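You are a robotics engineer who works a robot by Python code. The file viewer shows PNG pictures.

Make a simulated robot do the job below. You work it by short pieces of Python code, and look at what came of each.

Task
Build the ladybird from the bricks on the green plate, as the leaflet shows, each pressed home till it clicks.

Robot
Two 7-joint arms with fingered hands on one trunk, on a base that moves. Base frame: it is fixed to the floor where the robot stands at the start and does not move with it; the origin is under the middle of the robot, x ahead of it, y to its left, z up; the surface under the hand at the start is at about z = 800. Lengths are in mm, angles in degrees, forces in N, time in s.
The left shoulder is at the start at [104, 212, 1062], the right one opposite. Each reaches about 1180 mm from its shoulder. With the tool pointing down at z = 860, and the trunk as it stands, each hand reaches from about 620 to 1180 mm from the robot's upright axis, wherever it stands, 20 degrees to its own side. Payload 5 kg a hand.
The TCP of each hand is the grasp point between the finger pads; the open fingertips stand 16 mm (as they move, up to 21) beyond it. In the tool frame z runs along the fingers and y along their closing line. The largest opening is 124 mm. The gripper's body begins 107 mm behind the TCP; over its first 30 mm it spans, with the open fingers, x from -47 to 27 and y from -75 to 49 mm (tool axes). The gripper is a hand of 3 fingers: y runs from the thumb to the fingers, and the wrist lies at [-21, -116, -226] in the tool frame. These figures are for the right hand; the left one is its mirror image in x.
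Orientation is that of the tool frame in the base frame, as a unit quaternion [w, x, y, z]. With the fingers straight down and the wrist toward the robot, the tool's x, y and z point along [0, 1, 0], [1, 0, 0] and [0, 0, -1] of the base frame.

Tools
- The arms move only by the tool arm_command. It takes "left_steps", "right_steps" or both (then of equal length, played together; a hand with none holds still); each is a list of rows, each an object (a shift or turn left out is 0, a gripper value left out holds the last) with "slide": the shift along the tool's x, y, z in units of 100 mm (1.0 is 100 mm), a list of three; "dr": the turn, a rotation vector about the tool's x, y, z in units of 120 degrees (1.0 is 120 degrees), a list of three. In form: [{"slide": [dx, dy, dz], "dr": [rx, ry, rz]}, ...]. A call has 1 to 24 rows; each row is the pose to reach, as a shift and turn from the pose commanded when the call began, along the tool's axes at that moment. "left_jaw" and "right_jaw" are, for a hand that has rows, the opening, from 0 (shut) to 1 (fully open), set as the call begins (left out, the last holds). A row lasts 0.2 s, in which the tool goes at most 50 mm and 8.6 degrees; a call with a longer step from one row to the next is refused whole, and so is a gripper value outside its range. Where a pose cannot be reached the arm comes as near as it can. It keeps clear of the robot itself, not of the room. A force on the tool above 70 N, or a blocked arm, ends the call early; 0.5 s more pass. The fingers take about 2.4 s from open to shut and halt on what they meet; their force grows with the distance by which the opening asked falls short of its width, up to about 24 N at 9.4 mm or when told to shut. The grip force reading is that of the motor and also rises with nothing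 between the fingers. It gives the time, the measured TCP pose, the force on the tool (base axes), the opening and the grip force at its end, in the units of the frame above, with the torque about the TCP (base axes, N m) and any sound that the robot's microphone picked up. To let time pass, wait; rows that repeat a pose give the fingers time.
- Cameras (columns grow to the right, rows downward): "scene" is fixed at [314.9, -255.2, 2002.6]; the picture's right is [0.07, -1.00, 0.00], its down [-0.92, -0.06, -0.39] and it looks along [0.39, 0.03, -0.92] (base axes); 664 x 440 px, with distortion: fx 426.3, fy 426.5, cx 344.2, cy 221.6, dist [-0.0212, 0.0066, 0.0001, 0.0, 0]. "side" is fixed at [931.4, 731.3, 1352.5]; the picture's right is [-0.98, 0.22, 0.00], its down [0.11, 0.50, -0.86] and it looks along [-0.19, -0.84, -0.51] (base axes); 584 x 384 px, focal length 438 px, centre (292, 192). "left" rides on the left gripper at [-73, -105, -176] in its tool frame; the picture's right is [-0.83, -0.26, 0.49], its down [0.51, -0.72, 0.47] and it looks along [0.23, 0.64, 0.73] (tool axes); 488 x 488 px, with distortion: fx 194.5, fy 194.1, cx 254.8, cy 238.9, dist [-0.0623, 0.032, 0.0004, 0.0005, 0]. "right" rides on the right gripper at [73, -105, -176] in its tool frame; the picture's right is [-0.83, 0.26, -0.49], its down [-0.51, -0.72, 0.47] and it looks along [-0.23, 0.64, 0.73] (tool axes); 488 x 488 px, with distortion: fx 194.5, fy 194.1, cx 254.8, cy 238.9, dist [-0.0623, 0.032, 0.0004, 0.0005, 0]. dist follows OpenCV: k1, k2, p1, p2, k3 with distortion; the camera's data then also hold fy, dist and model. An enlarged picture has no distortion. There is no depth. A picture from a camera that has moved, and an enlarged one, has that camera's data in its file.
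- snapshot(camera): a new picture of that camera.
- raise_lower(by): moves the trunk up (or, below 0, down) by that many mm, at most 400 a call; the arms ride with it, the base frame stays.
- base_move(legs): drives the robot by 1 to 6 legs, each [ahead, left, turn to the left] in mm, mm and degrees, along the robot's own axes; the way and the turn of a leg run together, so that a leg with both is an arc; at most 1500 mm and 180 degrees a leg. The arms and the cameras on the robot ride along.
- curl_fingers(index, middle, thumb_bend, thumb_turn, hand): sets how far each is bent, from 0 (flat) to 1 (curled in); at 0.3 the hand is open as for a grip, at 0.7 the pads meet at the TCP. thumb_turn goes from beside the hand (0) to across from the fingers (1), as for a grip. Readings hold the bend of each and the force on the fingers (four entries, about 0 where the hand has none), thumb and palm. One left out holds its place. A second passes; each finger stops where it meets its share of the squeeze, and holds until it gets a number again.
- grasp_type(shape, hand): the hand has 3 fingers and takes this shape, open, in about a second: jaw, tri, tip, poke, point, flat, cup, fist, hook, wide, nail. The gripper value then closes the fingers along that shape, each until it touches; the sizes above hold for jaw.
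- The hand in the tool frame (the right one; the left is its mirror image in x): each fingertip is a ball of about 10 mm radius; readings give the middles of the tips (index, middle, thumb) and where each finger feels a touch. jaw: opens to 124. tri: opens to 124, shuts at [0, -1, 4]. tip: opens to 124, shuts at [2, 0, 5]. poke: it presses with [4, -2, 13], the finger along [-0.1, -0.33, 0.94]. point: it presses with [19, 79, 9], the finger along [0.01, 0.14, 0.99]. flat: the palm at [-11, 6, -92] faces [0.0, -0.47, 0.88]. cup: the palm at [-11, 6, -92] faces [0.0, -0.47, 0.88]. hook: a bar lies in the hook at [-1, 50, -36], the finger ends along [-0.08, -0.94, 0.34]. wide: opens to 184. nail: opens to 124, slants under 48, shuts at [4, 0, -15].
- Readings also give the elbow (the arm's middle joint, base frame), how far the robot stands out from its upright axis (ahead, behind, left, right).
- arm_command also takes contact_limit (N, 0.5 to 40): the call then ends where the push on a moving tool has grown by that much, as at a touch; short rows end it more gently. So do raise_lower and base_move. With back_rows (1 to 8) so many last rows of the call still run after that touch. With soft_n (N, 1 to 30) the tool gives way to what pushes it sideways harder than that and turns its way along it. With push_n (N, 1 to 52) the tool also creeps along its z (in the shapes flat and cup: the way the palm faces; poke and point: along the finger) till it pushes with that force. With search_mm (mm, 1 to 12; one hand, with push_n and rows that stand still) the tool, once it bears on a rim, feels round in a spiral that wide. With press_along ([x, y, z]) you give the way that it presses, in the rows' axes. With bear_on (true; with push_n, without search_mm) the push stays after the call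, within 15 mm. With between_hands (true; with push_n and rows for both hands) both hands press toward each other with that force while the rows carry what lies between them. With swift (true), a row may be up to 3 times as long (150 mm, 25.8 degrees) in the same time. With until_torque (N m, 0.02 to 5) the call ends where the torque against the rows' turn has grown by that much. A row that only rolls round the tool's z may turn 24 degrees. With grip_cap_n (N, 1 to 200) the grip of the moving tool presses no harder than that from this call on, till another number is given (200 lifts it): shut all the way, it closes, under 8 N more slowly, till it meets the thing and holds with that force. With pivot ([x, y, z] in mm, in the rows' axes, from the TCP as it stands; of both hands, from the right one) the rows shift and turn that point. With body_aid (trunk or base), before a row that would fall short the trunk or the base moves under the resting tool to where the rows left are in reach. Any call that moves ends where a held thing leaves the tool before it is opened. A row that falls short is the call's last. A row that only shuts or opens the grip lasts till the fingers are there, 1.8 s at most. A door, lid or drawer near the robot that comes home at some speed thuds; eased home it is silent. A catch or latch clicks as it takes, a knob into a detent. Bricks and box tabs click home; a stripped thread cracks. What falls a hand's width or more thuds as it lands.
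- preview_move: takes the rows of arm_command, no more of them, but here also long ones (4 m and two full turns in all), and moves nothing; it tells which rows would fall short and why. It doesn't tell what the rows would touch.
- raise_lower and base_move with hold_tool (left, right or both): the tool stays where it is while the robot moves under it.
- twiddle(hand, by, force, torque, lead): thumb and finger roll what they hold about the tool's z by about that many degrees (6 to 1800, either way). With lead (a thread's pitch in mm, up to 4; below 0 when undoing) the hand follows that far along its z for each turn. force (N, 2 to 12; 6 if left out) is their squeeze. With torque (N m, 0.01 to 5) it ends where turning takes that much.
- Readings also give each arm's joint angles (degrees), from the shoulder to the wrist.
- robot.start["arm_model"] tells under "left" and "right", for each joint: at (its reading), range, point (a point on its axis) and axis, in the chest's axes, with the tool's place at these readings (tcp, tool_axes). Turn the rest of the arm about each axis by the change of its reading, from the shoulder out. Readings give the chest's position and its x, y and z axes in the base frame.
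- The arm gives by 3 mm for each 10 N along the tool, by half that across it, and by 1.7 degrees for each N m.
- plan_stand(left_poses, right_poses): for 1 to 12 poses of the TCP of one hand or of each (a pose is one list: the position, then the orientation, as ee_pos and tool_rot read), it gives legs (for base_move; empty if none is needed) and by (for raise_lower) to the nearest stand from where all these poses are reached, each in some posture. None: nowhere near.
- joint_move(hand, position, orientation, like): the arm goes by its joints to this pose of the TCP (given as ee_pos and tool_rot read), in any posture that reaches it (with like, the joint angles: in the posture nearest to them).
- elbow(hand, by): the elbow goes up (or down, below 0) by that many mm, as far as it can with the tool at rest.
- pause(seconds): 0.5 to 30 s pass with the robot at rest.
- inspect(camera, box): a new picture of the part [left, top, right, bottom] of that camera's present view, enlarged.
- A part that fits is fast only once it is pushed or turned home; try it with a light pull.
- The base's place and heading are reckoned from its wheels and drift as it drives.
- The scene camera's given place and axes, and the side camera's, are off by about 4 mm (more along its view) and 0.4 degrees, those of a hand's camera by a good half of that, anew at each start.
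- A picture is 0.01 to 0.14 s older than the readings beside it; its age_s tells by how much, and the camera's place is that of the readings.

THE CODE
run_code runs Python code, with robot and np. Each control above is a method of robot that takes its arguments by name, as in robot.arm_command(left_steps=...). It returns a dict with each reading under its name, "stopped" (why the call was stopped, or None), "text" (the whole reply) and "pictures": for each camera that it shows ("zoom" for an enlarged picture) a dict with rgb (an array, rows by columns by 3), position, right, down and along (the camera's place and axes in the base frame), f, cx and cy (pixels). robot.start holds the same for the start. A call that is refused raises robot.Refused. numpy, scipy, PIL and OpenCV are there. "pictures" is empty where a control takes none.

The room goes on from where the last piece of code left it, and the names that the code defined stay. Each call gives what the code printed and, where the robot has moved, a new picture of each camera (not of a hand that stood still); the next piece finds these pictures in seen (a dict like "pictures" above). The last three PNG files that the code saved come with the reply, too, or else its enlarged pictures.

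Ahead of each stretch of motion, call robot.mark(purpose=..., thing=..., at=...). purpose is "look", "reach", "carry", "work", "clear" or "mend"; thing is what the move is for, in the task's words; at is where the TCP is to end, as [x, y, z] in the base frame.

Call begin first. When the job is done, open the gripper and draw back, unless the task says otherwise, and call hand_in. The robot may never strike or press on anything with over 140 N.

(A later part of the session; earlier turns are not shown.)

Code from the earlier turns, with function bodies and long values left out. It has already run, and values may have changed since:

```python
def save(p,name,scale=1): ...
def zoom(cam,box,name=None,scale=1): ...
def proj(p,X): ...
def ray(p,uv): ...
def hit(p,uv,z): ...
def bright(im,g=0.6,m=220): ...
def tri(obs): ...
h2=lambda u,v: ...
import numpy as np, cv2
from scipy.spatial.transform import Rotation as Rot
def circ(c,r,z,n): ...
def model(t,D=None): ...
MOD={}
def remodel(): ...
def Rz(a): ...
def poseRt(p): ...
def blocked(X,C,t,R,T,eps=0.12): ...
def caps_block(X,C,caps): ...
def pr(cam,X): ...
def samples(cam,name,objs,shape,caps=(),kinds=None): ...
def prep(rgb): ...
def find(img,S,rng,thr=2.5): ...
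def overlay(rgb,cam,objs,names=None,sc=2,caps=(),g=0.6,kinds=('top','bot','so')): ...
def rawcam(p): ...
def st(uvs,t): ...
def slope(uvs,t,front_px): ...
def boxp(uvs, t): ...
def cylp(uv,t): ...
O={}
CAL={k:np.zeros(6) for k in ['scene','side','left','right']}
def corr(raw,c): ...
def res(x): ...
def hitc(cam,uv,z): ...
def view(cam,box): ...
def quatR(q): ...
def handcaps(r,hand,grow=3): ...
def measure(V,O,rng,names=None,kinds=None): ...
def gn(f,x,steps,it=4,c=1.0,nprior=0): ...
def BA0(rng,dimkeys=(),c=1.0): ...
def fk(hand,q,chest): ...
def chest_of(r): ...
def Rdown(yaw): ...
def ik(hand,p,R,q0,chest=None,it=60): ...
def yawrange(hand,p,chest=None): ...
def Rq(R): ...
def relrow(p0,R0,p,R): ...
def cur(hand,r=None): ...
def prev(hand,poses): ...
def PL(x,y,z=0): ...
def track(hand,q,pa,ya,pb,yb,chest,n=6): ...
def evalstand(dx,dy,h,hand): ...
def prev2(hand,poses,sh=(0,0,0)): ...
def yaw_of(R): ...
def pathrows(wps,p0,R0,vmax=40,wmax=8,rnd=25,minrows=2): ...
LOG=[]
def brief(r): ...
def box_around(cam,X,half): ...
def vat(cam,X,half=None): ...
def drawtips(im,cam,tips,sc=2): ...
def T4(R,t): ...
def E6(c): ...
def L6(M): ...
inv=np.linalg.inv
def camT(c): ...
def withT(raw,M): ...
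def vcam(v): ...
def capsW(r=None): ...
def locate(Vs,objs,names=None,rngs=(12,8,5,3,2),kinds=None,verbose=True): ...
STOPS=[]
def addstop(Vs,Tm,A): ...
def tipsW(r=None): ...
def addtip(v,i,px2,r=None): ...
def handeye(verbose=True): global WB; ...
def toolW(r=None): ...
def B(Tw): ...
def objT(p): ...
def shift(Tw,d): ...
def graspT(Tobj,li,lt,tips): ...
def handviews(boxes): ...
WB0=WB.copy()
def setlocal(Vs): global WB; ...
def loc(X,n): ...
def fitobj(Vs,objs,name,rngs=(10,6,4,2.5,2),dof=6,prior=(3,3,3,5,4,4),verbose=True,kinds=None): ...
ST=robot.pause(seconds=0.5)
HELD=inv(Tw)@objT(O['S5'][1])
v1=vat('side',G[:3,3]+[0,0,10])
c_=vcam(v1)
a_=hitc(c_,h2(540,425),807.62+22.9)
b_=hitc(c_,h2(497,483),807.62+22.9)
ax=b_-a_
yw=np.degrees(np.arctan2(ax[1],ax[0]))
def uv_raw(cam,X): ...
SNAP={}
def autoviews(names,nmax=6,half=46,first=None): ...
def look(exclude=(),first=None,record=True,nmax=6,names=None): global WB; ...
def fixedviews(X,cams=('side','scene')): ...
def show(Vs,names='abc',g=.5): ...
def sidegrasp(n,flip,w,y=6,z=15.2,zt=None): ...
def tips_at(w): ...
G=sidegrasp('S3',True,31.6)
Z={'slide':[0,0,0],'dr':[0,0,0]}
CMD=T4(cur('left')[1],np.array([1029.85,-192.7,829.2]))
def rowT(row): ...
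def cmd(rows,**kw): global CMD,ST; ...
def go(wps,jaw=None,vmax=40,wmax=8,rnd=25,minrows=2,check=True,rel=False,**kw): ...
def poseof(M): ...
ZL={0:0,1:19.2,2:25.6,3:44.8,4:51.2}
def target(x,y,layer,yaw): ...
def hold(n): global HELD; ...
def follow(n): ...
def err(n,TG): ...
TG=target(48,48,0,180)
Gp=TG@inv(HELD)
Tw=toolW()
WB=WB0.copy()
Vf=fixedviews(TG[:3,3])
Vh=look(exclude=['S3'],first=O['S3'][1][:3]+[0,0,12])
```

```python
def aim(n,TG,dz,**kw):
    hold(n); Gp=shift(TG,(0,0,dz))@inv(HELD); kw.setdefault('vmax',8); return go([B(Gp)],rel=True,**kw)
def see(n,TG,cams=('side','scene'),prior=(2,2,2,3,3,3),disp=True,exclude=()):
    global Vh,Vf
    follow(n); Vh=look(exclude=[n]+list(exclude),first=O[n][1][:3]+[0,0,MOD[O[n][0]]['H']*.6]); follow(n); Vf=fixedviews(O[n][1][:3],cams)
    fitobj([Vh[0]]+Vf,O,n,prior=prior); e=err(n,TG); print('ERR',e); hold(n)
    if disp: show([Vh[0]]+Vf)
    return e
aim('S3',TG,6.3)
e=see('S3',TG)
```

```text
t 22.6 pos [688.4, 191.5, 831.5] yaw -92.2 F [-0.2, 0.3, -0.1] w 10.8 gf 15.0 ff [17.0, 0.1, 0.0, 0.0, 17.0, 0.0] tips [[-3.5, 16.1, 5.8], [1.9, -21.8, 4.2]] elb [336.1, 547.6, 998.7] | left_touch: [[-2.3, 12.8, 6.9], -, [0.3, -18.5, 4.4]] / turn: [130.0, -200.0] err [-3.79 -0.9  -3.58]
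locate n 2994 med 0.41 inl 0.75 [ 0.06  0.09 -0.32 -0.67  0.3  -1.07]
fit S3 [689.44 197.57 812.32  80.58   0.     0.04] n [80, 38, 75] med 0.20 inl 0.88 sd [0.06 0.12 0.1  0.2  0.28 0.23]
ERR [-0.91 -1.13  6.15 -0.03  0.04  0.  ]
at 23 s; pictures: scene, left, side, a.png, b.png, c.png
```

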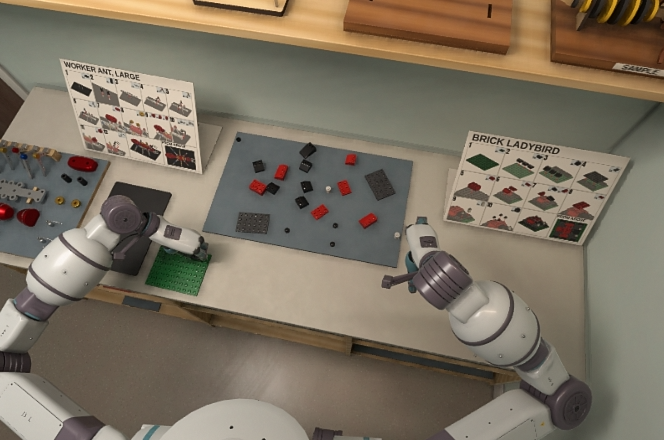

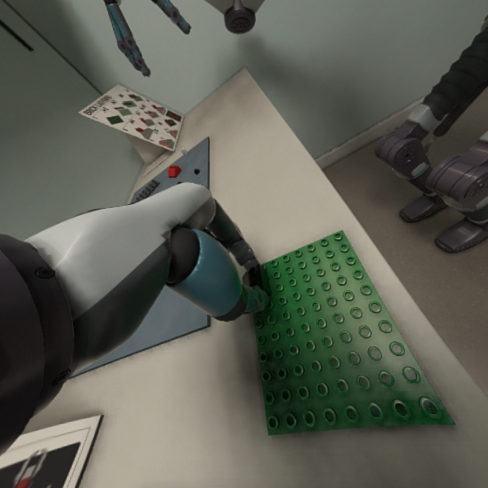

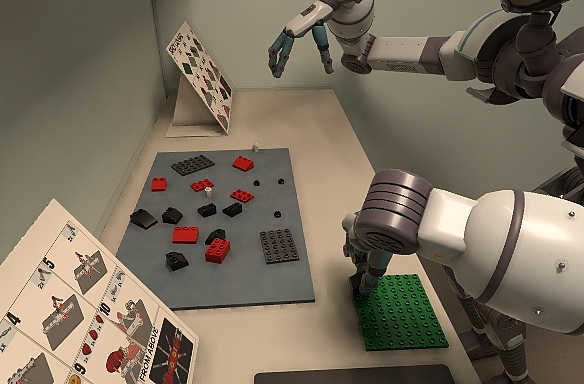

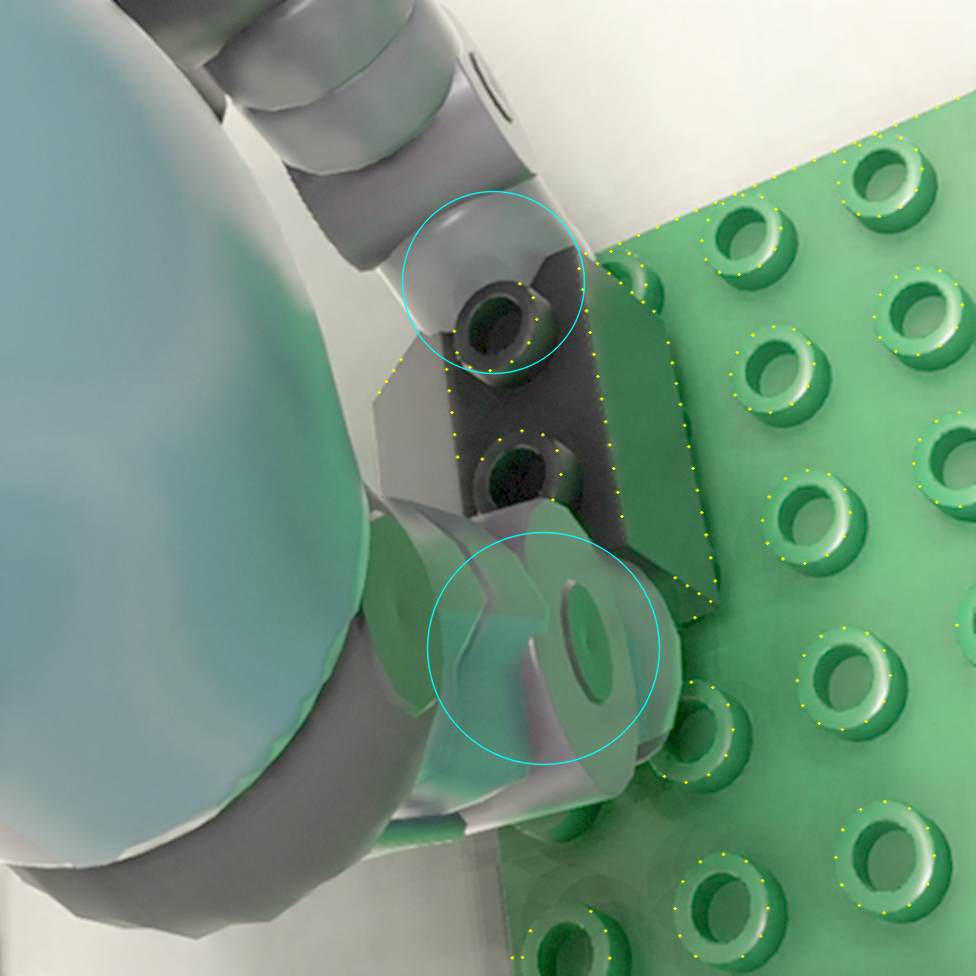

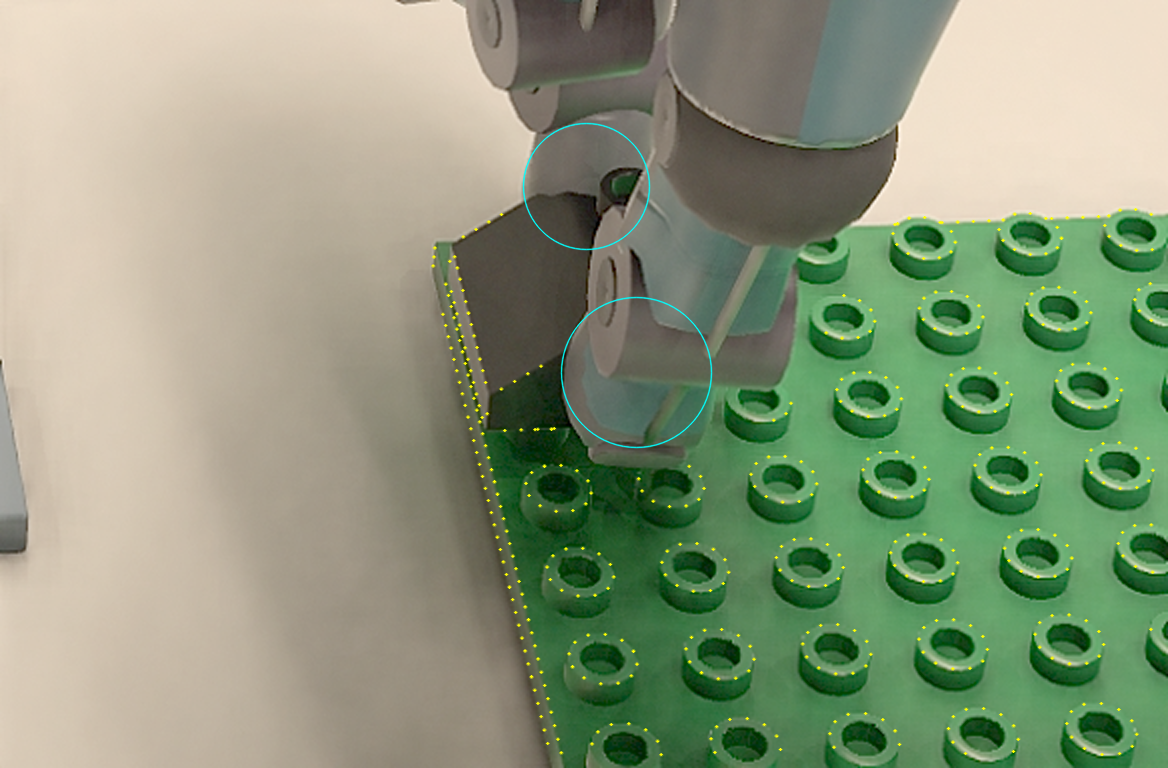

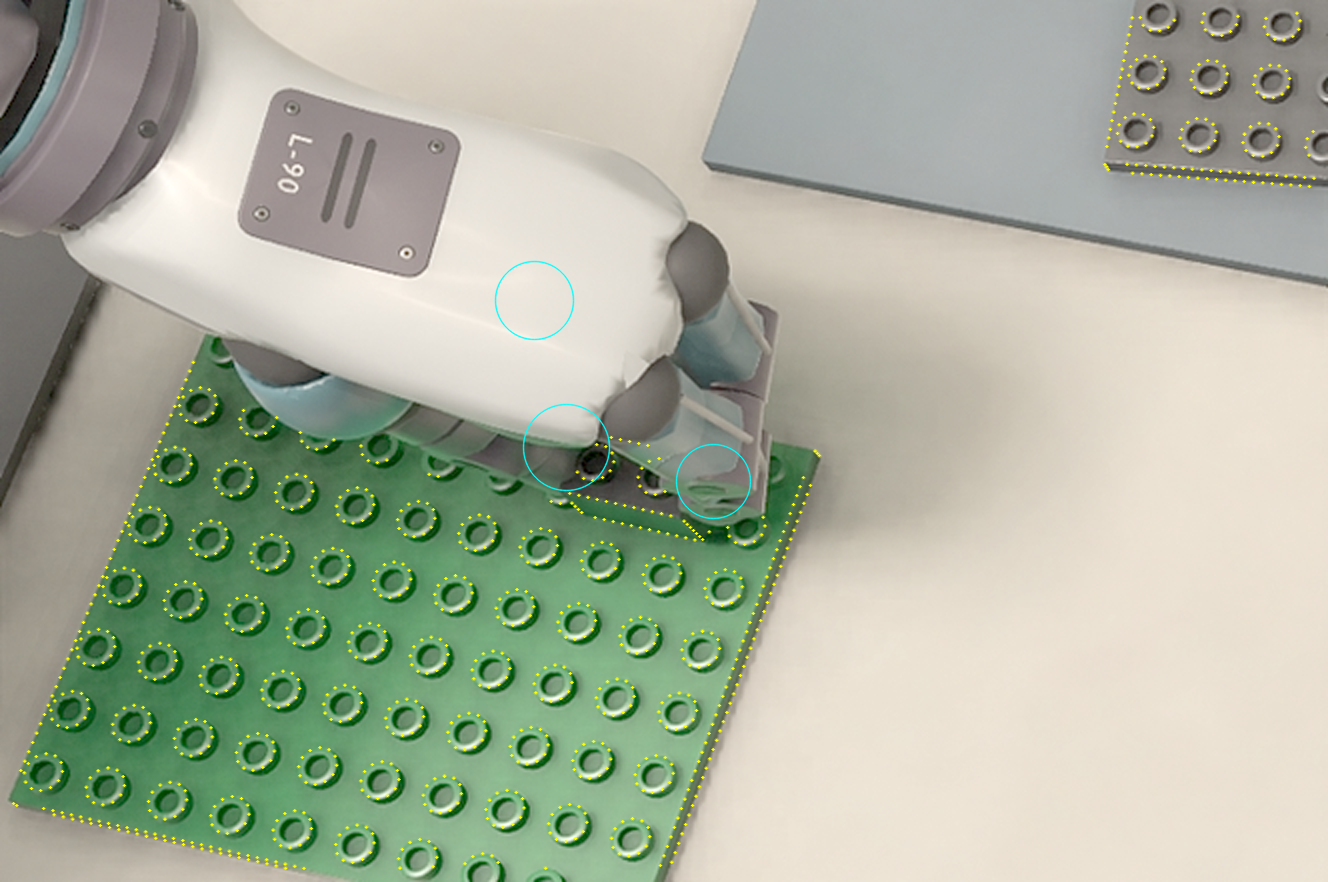

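```python
hold('S3'); 
go([B(shift(TG,(0,0,5.3))@inv(HELD)),B(shift(TG,(0,0,0))@inv(HELD))],rel=True,vmax=1.5,rnd=0,check=False,contact_limit=4)
e=see('S3',TG)
```

```text
t 24.4 pos [687.9, 192.5, 829.4] yaw -92.1 F [-0.2, 0.3, 0.4] w 10.8 gf 14.3 ff [17.1, 0.0, 0.0, 0.1, 17.8, 0.0] tips [[-3.5, 16.1, 5.8], [1.1, -21.9, 4.4]] elb [335.6, 545.2, 999.1] STOPPED:stopped in row 6 (left hand): the force on the tool changed by as much as was asked; the commanded pose now lies on the row's line, as far along as the tool got | left_touch: [[-3.7, 12.9, 5.8], -, [1.6, -18.9, 5.1]] / turn: [130.0, -200.0] / stopped in row 6 (left hand): the force on the tool changed by as much as was asked; the commanded pose now lies on the row's line, as far along as the tool got err [0. 0. 0.]
locate n 3102 med 0.39 inl 0.72 [-0.01 -0.1  -0.09  0.53  0.18 -0.98]
fit S3 [688.99 198.07 808.99  80.72   0.19  -0.16] n [72, 40, 73] med 0.24 inl 0.80 sd [0.07 0.13 0.12 0.22 0.31 0.25]
ERR [-0.49 -0.6   2.82  0.11 -0.13 -0.22]
at 24 s; pictures: scene, side, a.png, b.png, c.png
```

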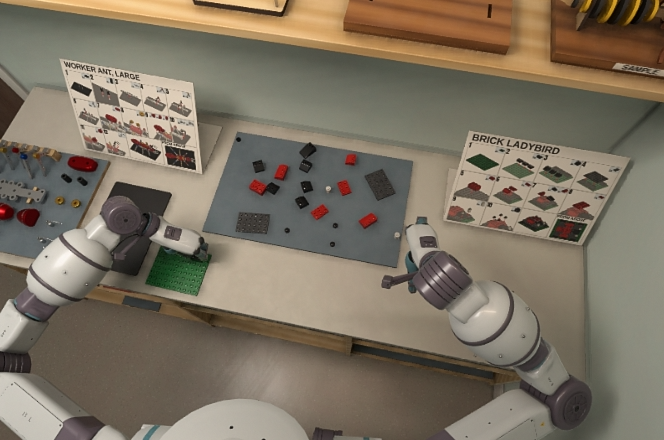

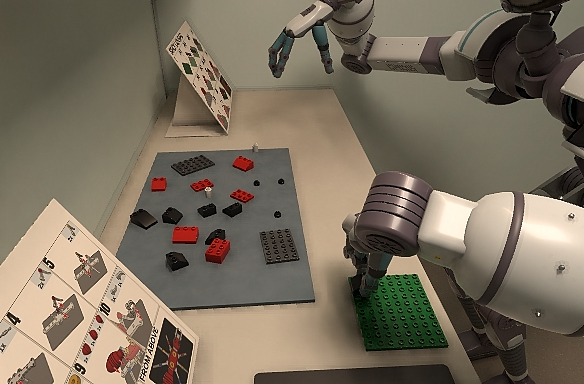

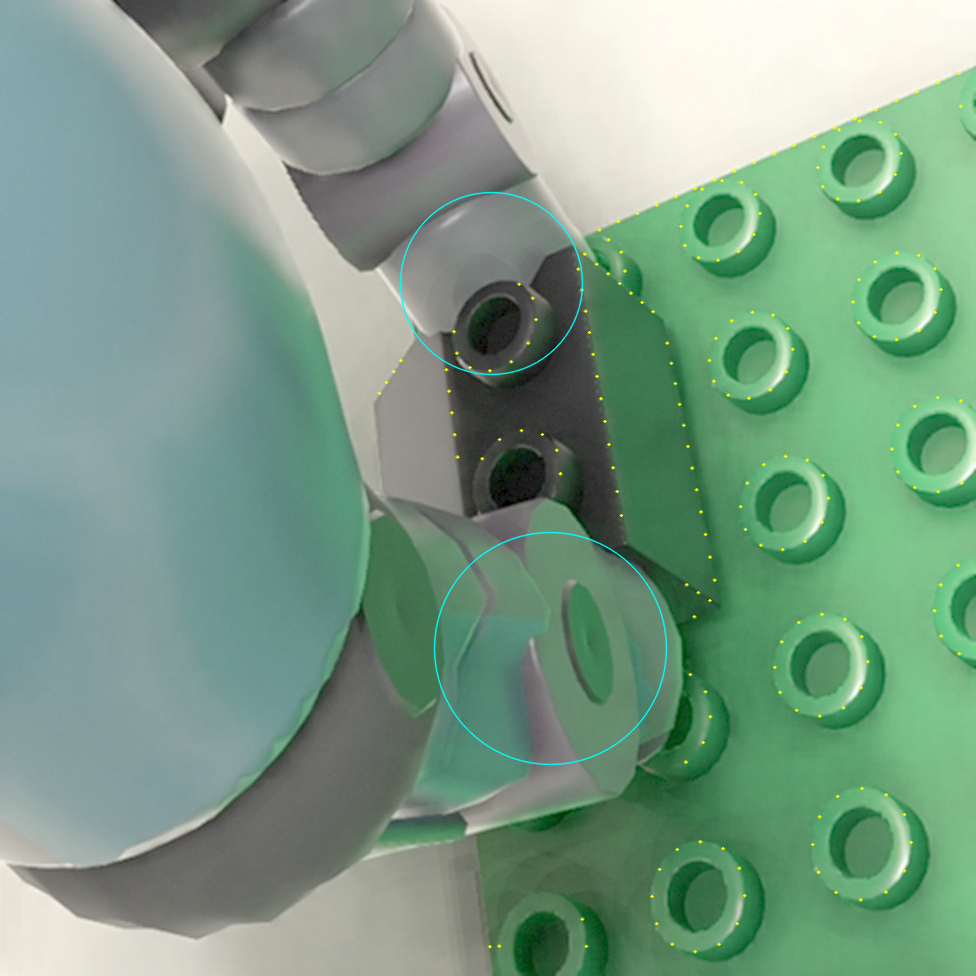

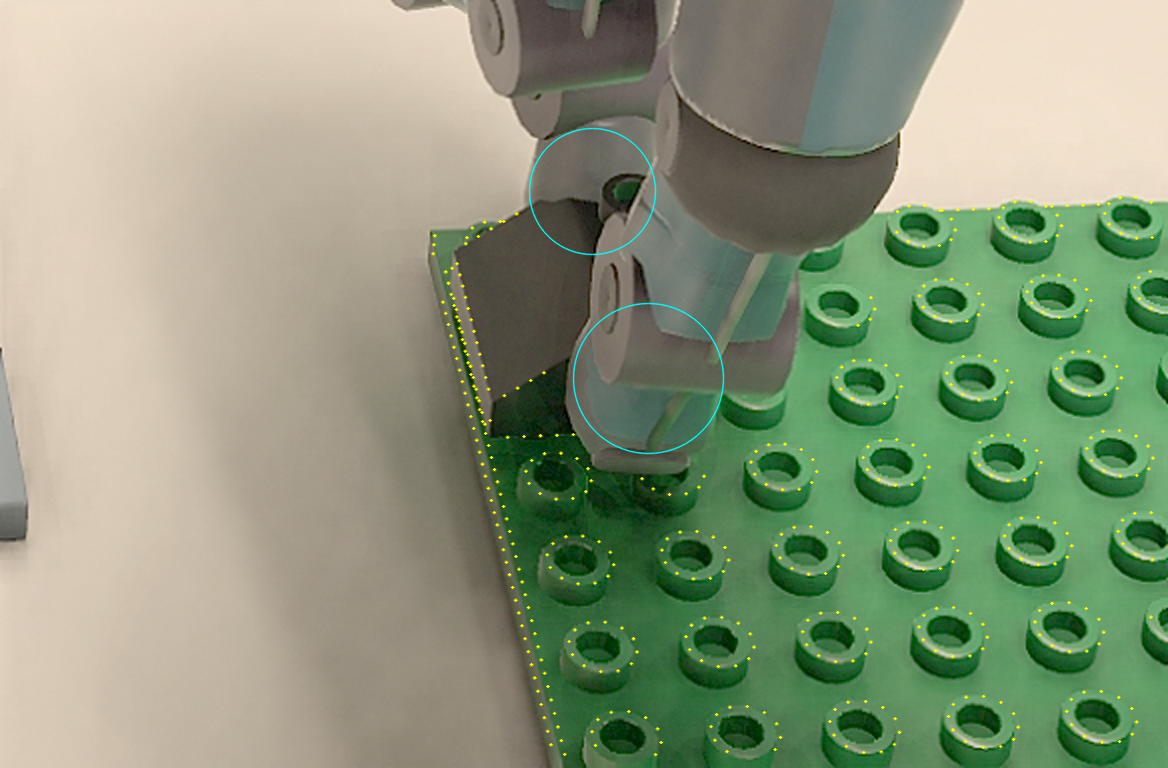

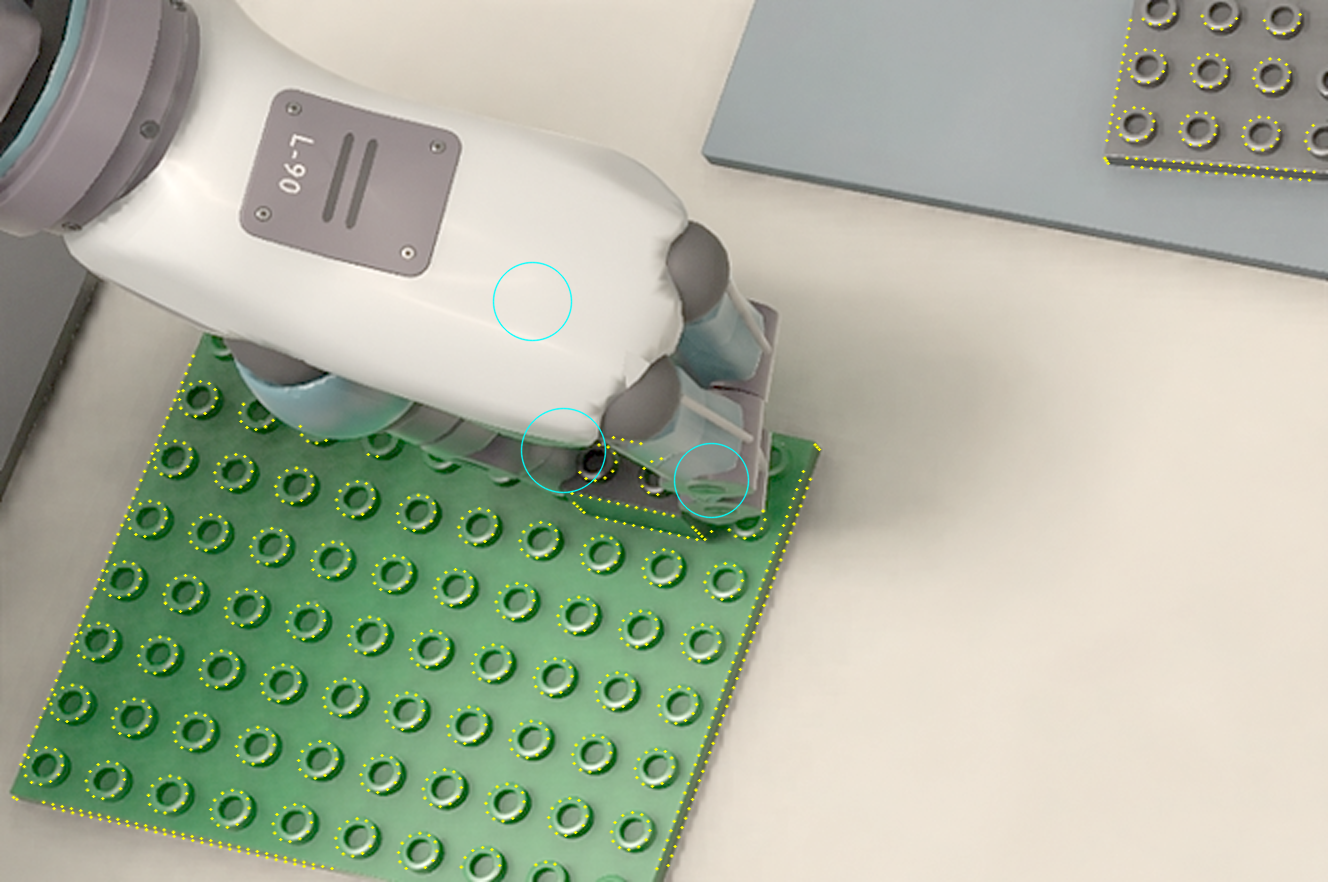

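```python
def down_tool(): return [float(a) for a in cur('left')[1].T@np.array([0,0,-1.])]
robot.mark(purpose='work',thing='black slope brick',at=[float(a) for a in cur('left')[0]-[0,0,3]])
cmd([Z]*4,push_n=15,press_along=down_tool())
Vf=fixedviews(TG[:3,3]); fitobj(Vf,O,'green',dof=3,rngs=(4,2)); TG=target(48,48,0,180)
e=see('S3',TG); print(loc(tipsW(),'S3'))
```

```text
t 25.4 pos [687.5, 192.5, 828.9] yaw -92.1 F [0.6, 0.6, 16.7] w 10.8 gf 15.3 ff [17.9, 0.1, 0.0, 0.0, 31.1, 0.1] tips [[-3.7, 17.1, 6.4], [1.4, -22.0, 4.7]] elb [335.6, 545.2, 999.1] | left_mean force: [0.24, 0.71, 11.98] / left_touch: [[-2.8, 13.4, 5.5], -, [0.3, -20.9, 10.2]] / turn: [130.0, -200.0] err [0. 0. 0.]
fit green [649.33 253.58 799.77 -99.15   0.     0.  ] n [879, 1815] med 0.23 inl 0.90 sd [0.01 0.01 0.02]
locate n 2974 med 0.41 inl 0.74 [ 0.05  0.13 -0.13  0.13  0.73 -1.4 ]
fit S3 [689.16 198.48 809.39  80.76   0.57  -0.57] n [75, 41, 70] med 0.24 inl 0.91 sd [0.07 0.13 0.11 0.21 0.3  0.26]
ERR [-0.07 -0.08  3.22 -0.09 -0.47 -0.65]
[[-18.48   5.39  13.82]
 [  7.27  -8.98  88.74]
 [ 20.99   5.3   13.63]]
at 25 s; pictures: scene, side, a.png, b.png, c.png
```

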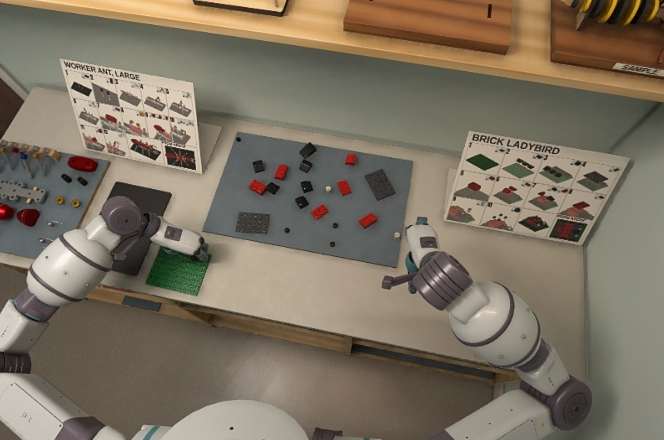

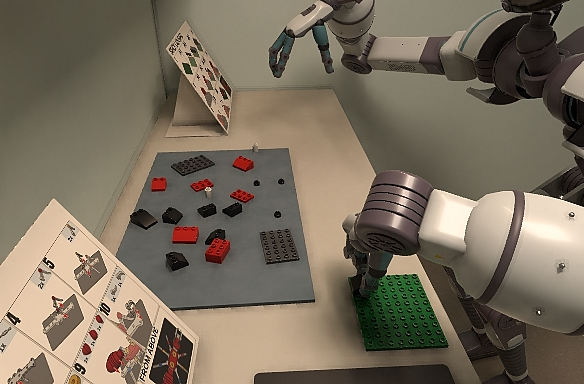

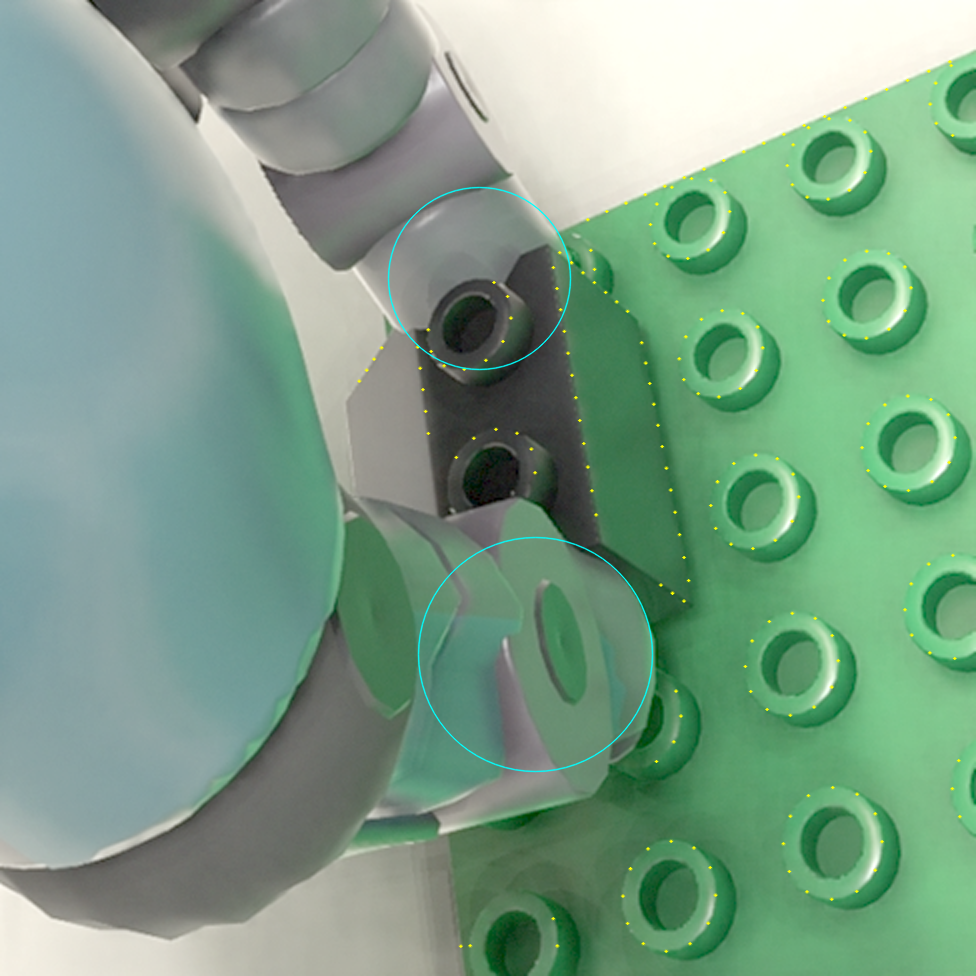

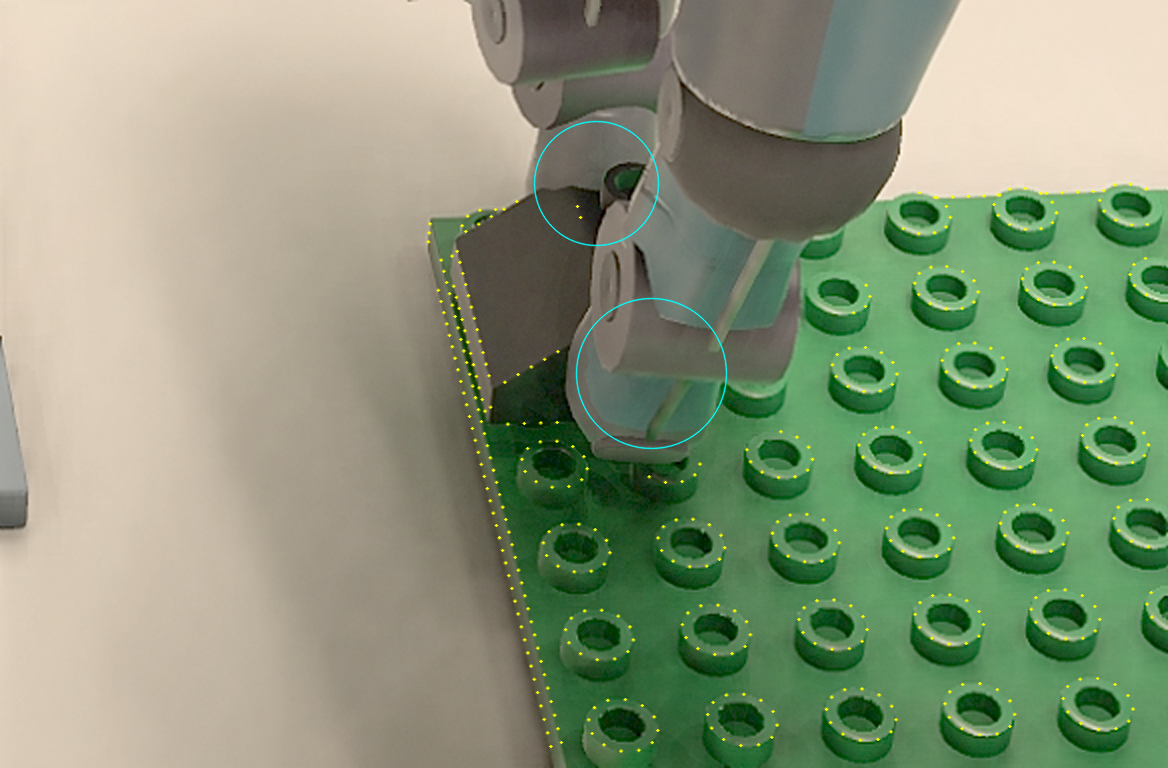

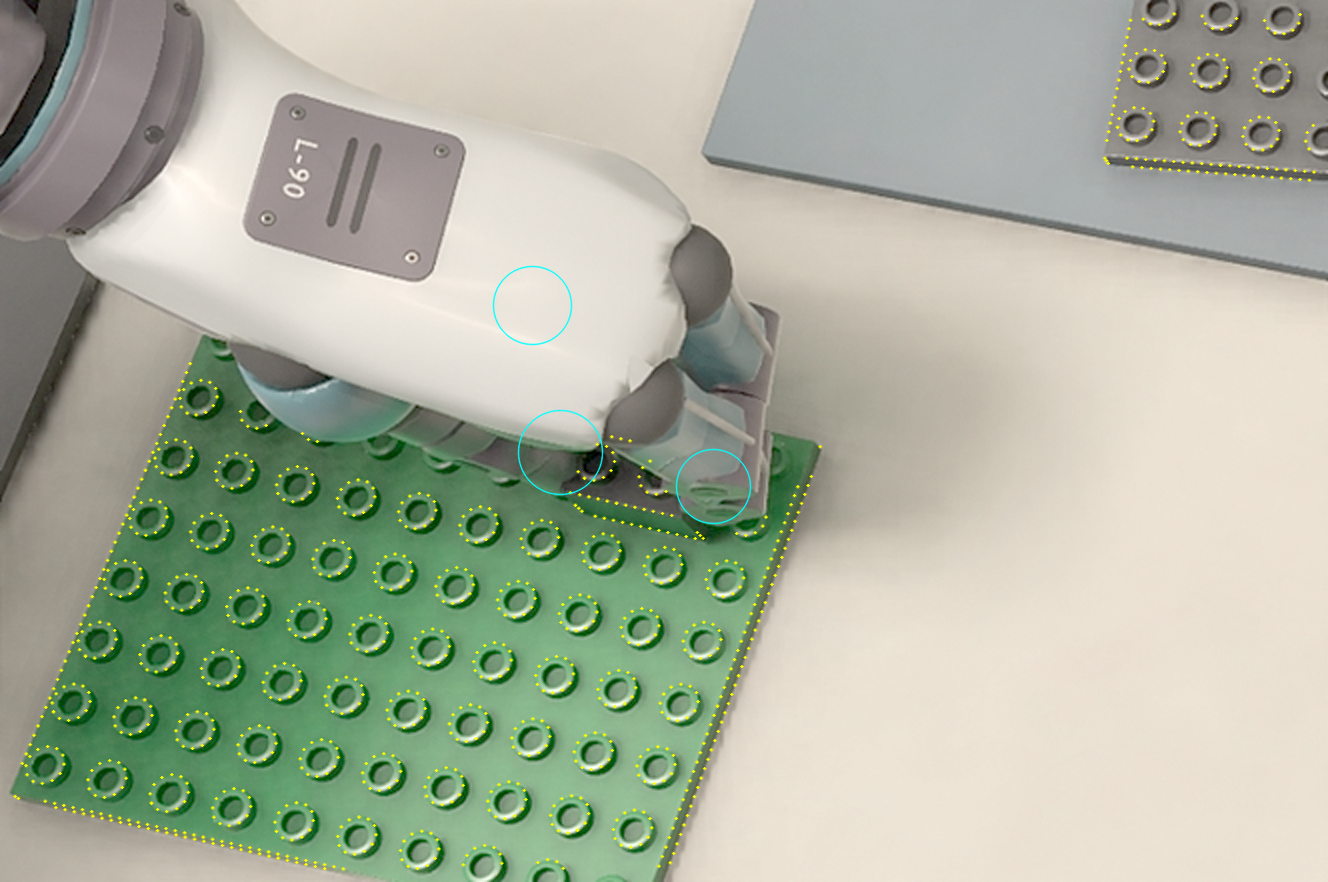

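```python
robot.mark(purpose='mend',thing='black slope brick',at=[float(a) for a in cur('left')[0]+[0,0,3.6]])
cmd([Z],left_jaw=37/124)
Vh=look(exclude=['S3'],first=O['S3'][1][:3]+[0,0,12]); Vf=fixedviews(O['S3'][1][:3]); fitobj([Vh[0]]+Vf,O,'S3'); print(err('S3',TG)); print(loc(tipsW(),'S3'))
show([Vh[0]]+Vf)
```

```text
t 27.9 pos [688.4, 192.5, 829.1] yaw -92.1 F [0.7, -0.2, -0.2] w 36.7 gf 0.1 ff [0.0, 0.0, 0.0, 0.1, 0.0, 0.2] tips [[-0.7, 29.0, 5.9], [-0.1, -30.4, 4.3]] elb [335.6, 545.2, 999.1] | left_mean force: [-0.03, -0.08, 0.44] / turn: [130.0, -200.0] err [0.9 0.  0.2]
locate n 2916 med 0.44 inl 0.68 [ 0.07  0.05  0.14  1.03 -0.6  -1.42]
fit S3 [689.89 197.58 808.28  81.21   0.6   -0.85] n [111, 57, 92] med 0.31 inl 0.82 sd [0.08 0.13 0.11 0.2  0.28 0.27]
[-0.83 -0.95  2.11  0.36 -0.74 -0.72]
[[-29.95   2.04  16.76]
 [  8.67  -7.08  77.59]
 [ 29.12   8.35  15.47]]
at 28 s; pictures: scene, left, side, a.png, b.png, c.png
```

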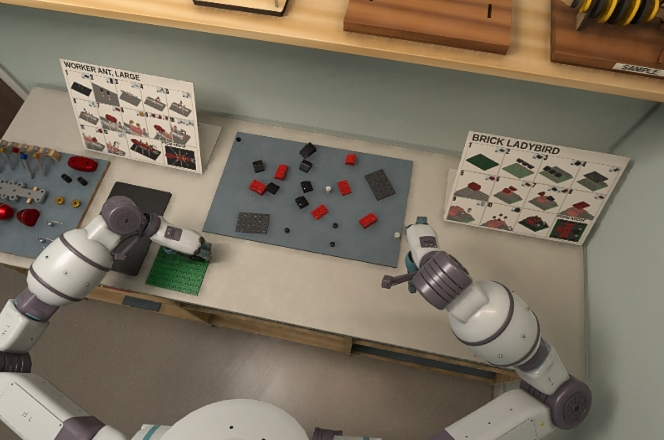

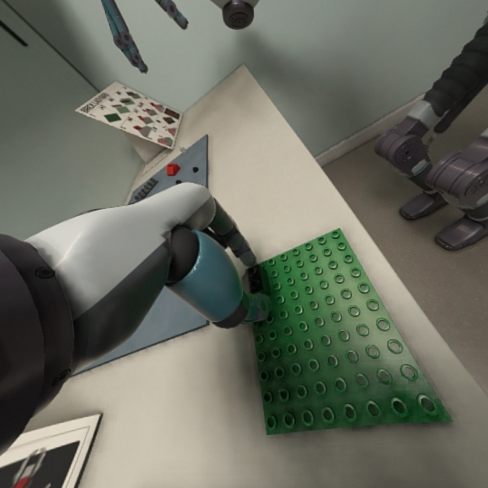

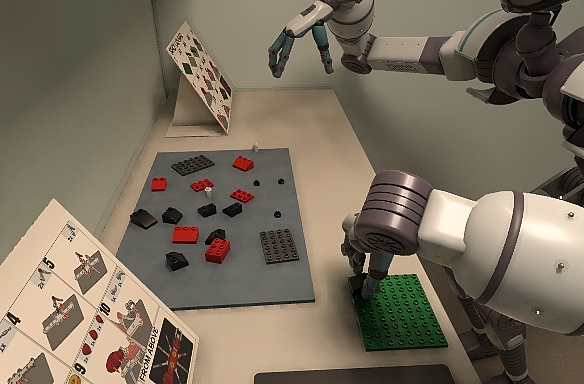

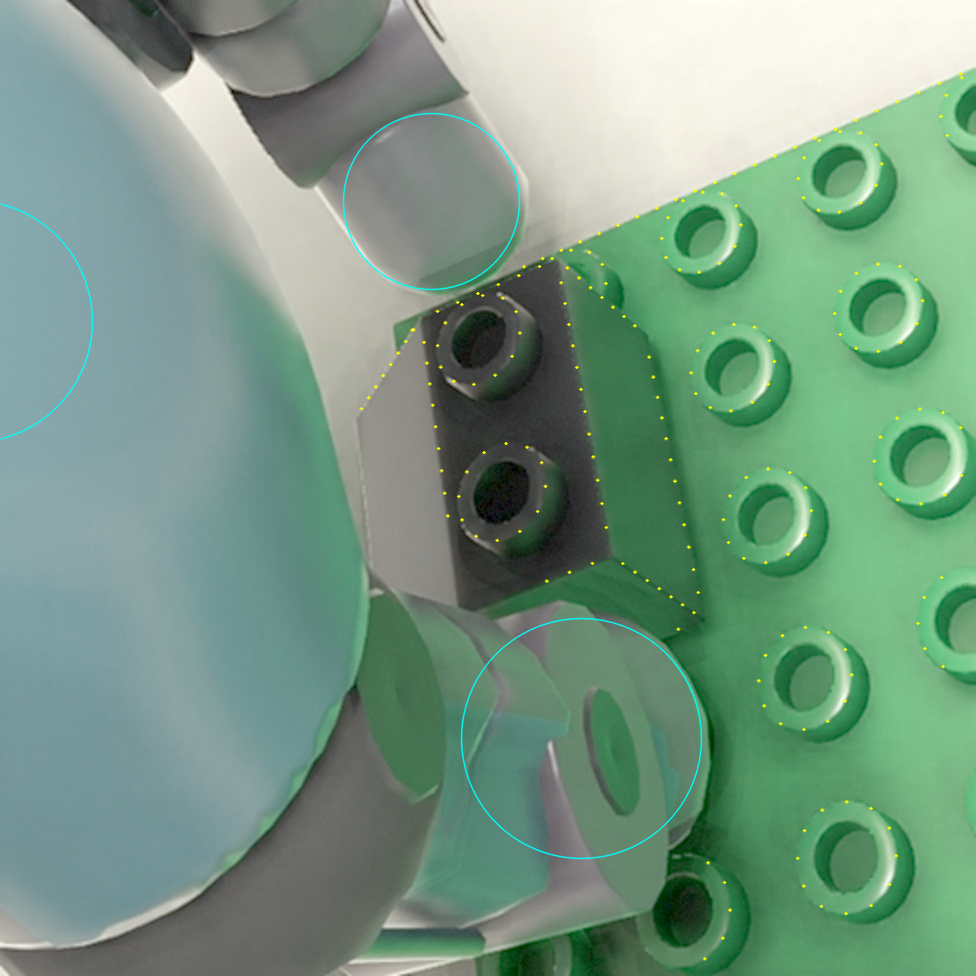

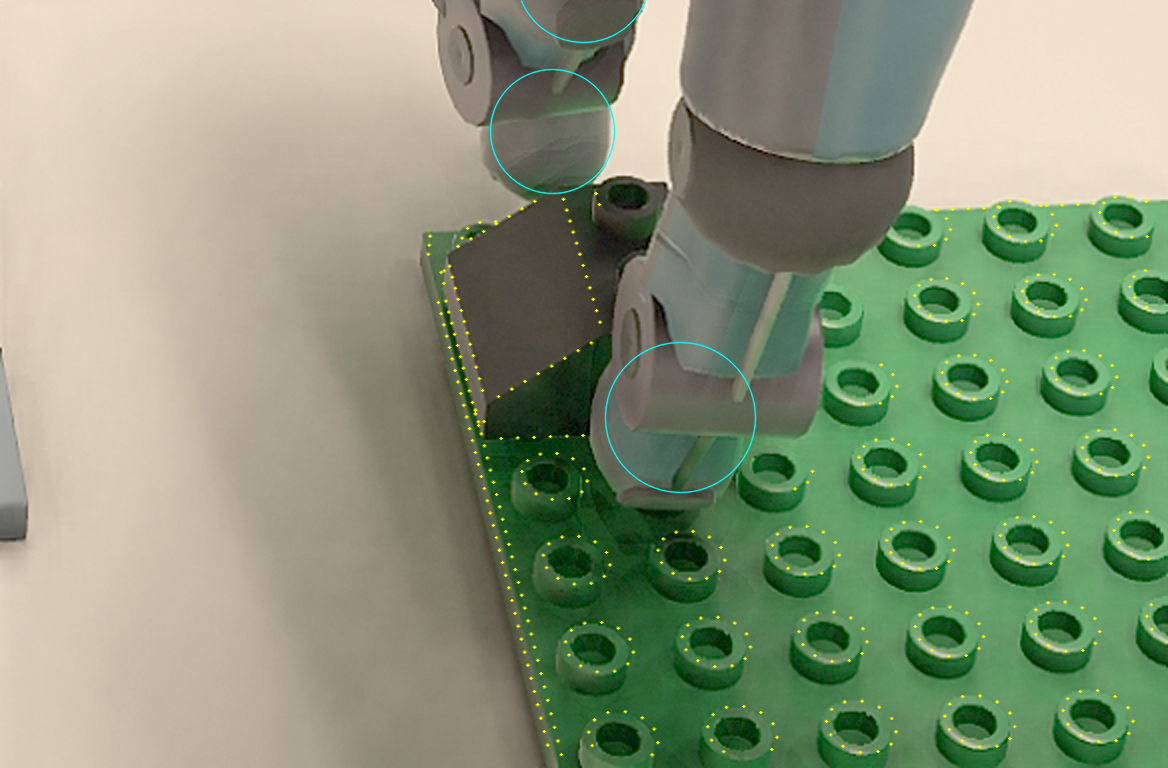

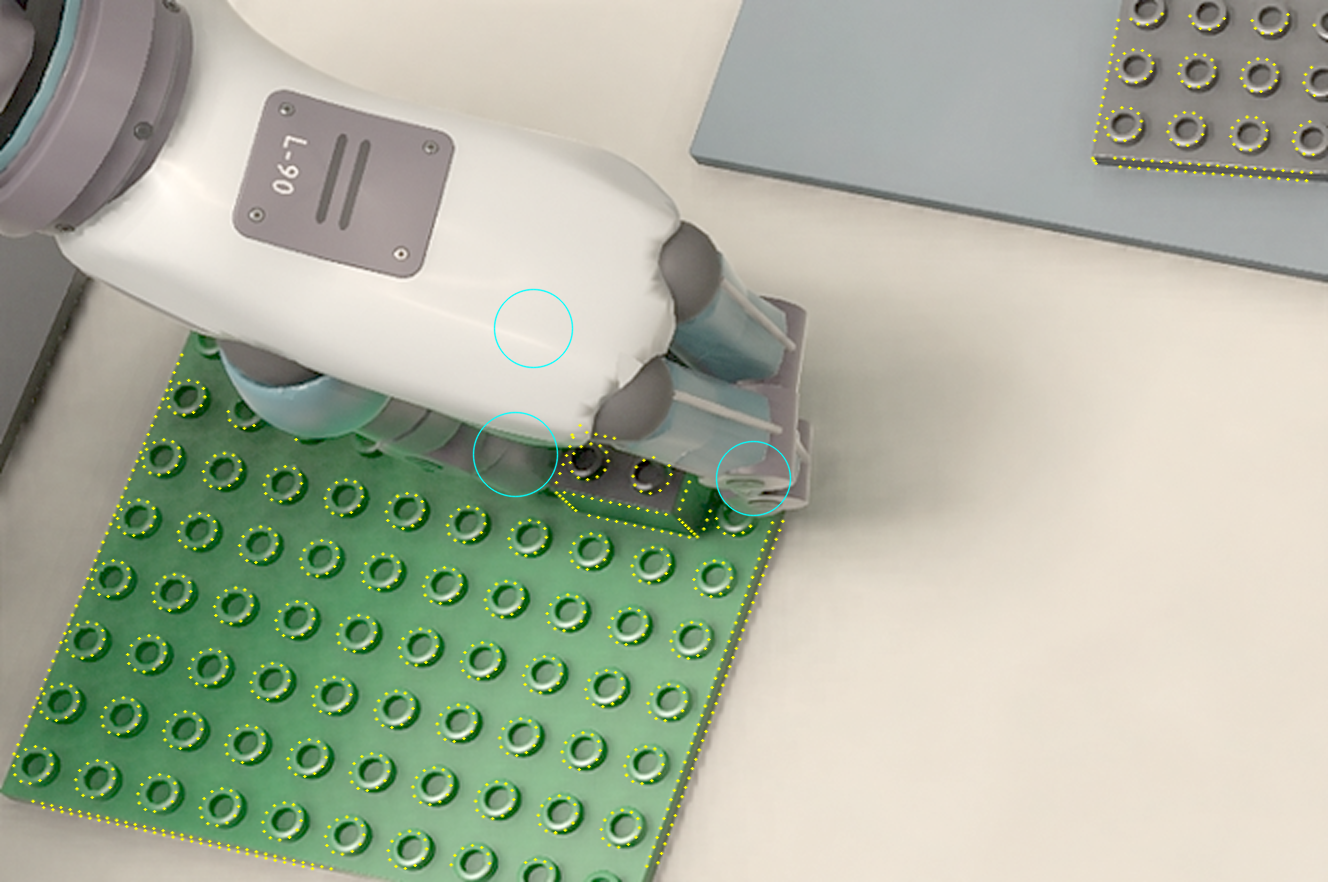

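```python
ATT={}   # parts that sit on the plate: name -> pose in the plate's frame
def seeplate(Vf=None,rngs=(8,5,3,2)):
    Vf=Vf or fixedviews(O['green'][1][:3]+[0,0,6])
    fitobj(Vf,O,'green',dof=3,rngs=rngs); Tg=objT(O['green'][1])
    for n,M in ATT.items(): O[n][1]=poseof(Tg@M)
    return Vf
seeplate(); TG=target(48,48,0,180)
STOPS=STOPS[:-3]
Vh=look(exclude=['S3'],first=O['S3'][1][:3]+[0,0,12]); Vf=fixedviews(O['S3'][1][:3]); fitobj([Vh[0]]+Vf,O,'S3'); print(err('S3',TG)); print(loc(tipsW(),'S3'))
Wl=WB.copy(); c_old=CAL['left'].copy(); handeye(); WB0=WB.copy(); setlocal(Vh); print(loc(tipsW(),'S3'))
for s_ in STOPS: print(L6(inv(s_['T'])@WB0@s_['raw']@E6(CAL['left'])))
```

```text
fit green [650.22 253.55 799.77 -98.86   0.     0.  ] n [1691, 1917] med 0.14 inl 0.93 sd [0.01 0.01 0.01]
locate n 2969 med 0.37 inl 0.75 [ 0.09  0.04 -0.11 -0.01  0.14 -1.27]
fit S3 [690.29 198.68 809.41  81.39   0.81  -0.32] n [108, 56, 104] med 0.25 inl 0.89 sd [0.07 0.12 0.1  0.19 0.25 0.25]
[-0.04 -0.04  3.24  0.25 -0.19 -0.85]
[[-30.74   1.36  15.7 ]
 [  8.11  -7.34  76.44]
 [ 28.32   7.66  14.14]]
WB [ 0.01 -0.    0.01 -2.14  4.95  0.26] cam [-0.28  0.25 -0.32  0.87 -1.51 -2.54] rms 1.37 sd [0.17 0.22 0.45 0.28 0.34 0.4 ]
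[[-30.69   1.53  15.94]
 [  8.01  -7.15  76.79]
 [ 28.4    7.68  14.5 ]]
[ 0.03 -0.07 -0.09 -0.2   0.15 -0.19]
[ 0.02 -0.02 -0.06 -0.04  0.62 -0.36]
[ 0.06 -0.01 -0.02 -0.9  -0.42 -1.25]
[-0.07  0.05  0.08  1.2  -0.02  0.38]
[-0.04  0.02  0.11  0.14 -0.79  0.36]
[ 0.04  0.01 -0.03  0.21  0.1  -0.09]
[-0.04 -0.01  0.17  0.31 -0.09  0.25]
[-0.07  0.03 -0.04 -0.34  0.08  0.44]
at 28 s; pictures: 271_zoom.png, 273_zoom.png, 275_zoom.png
```

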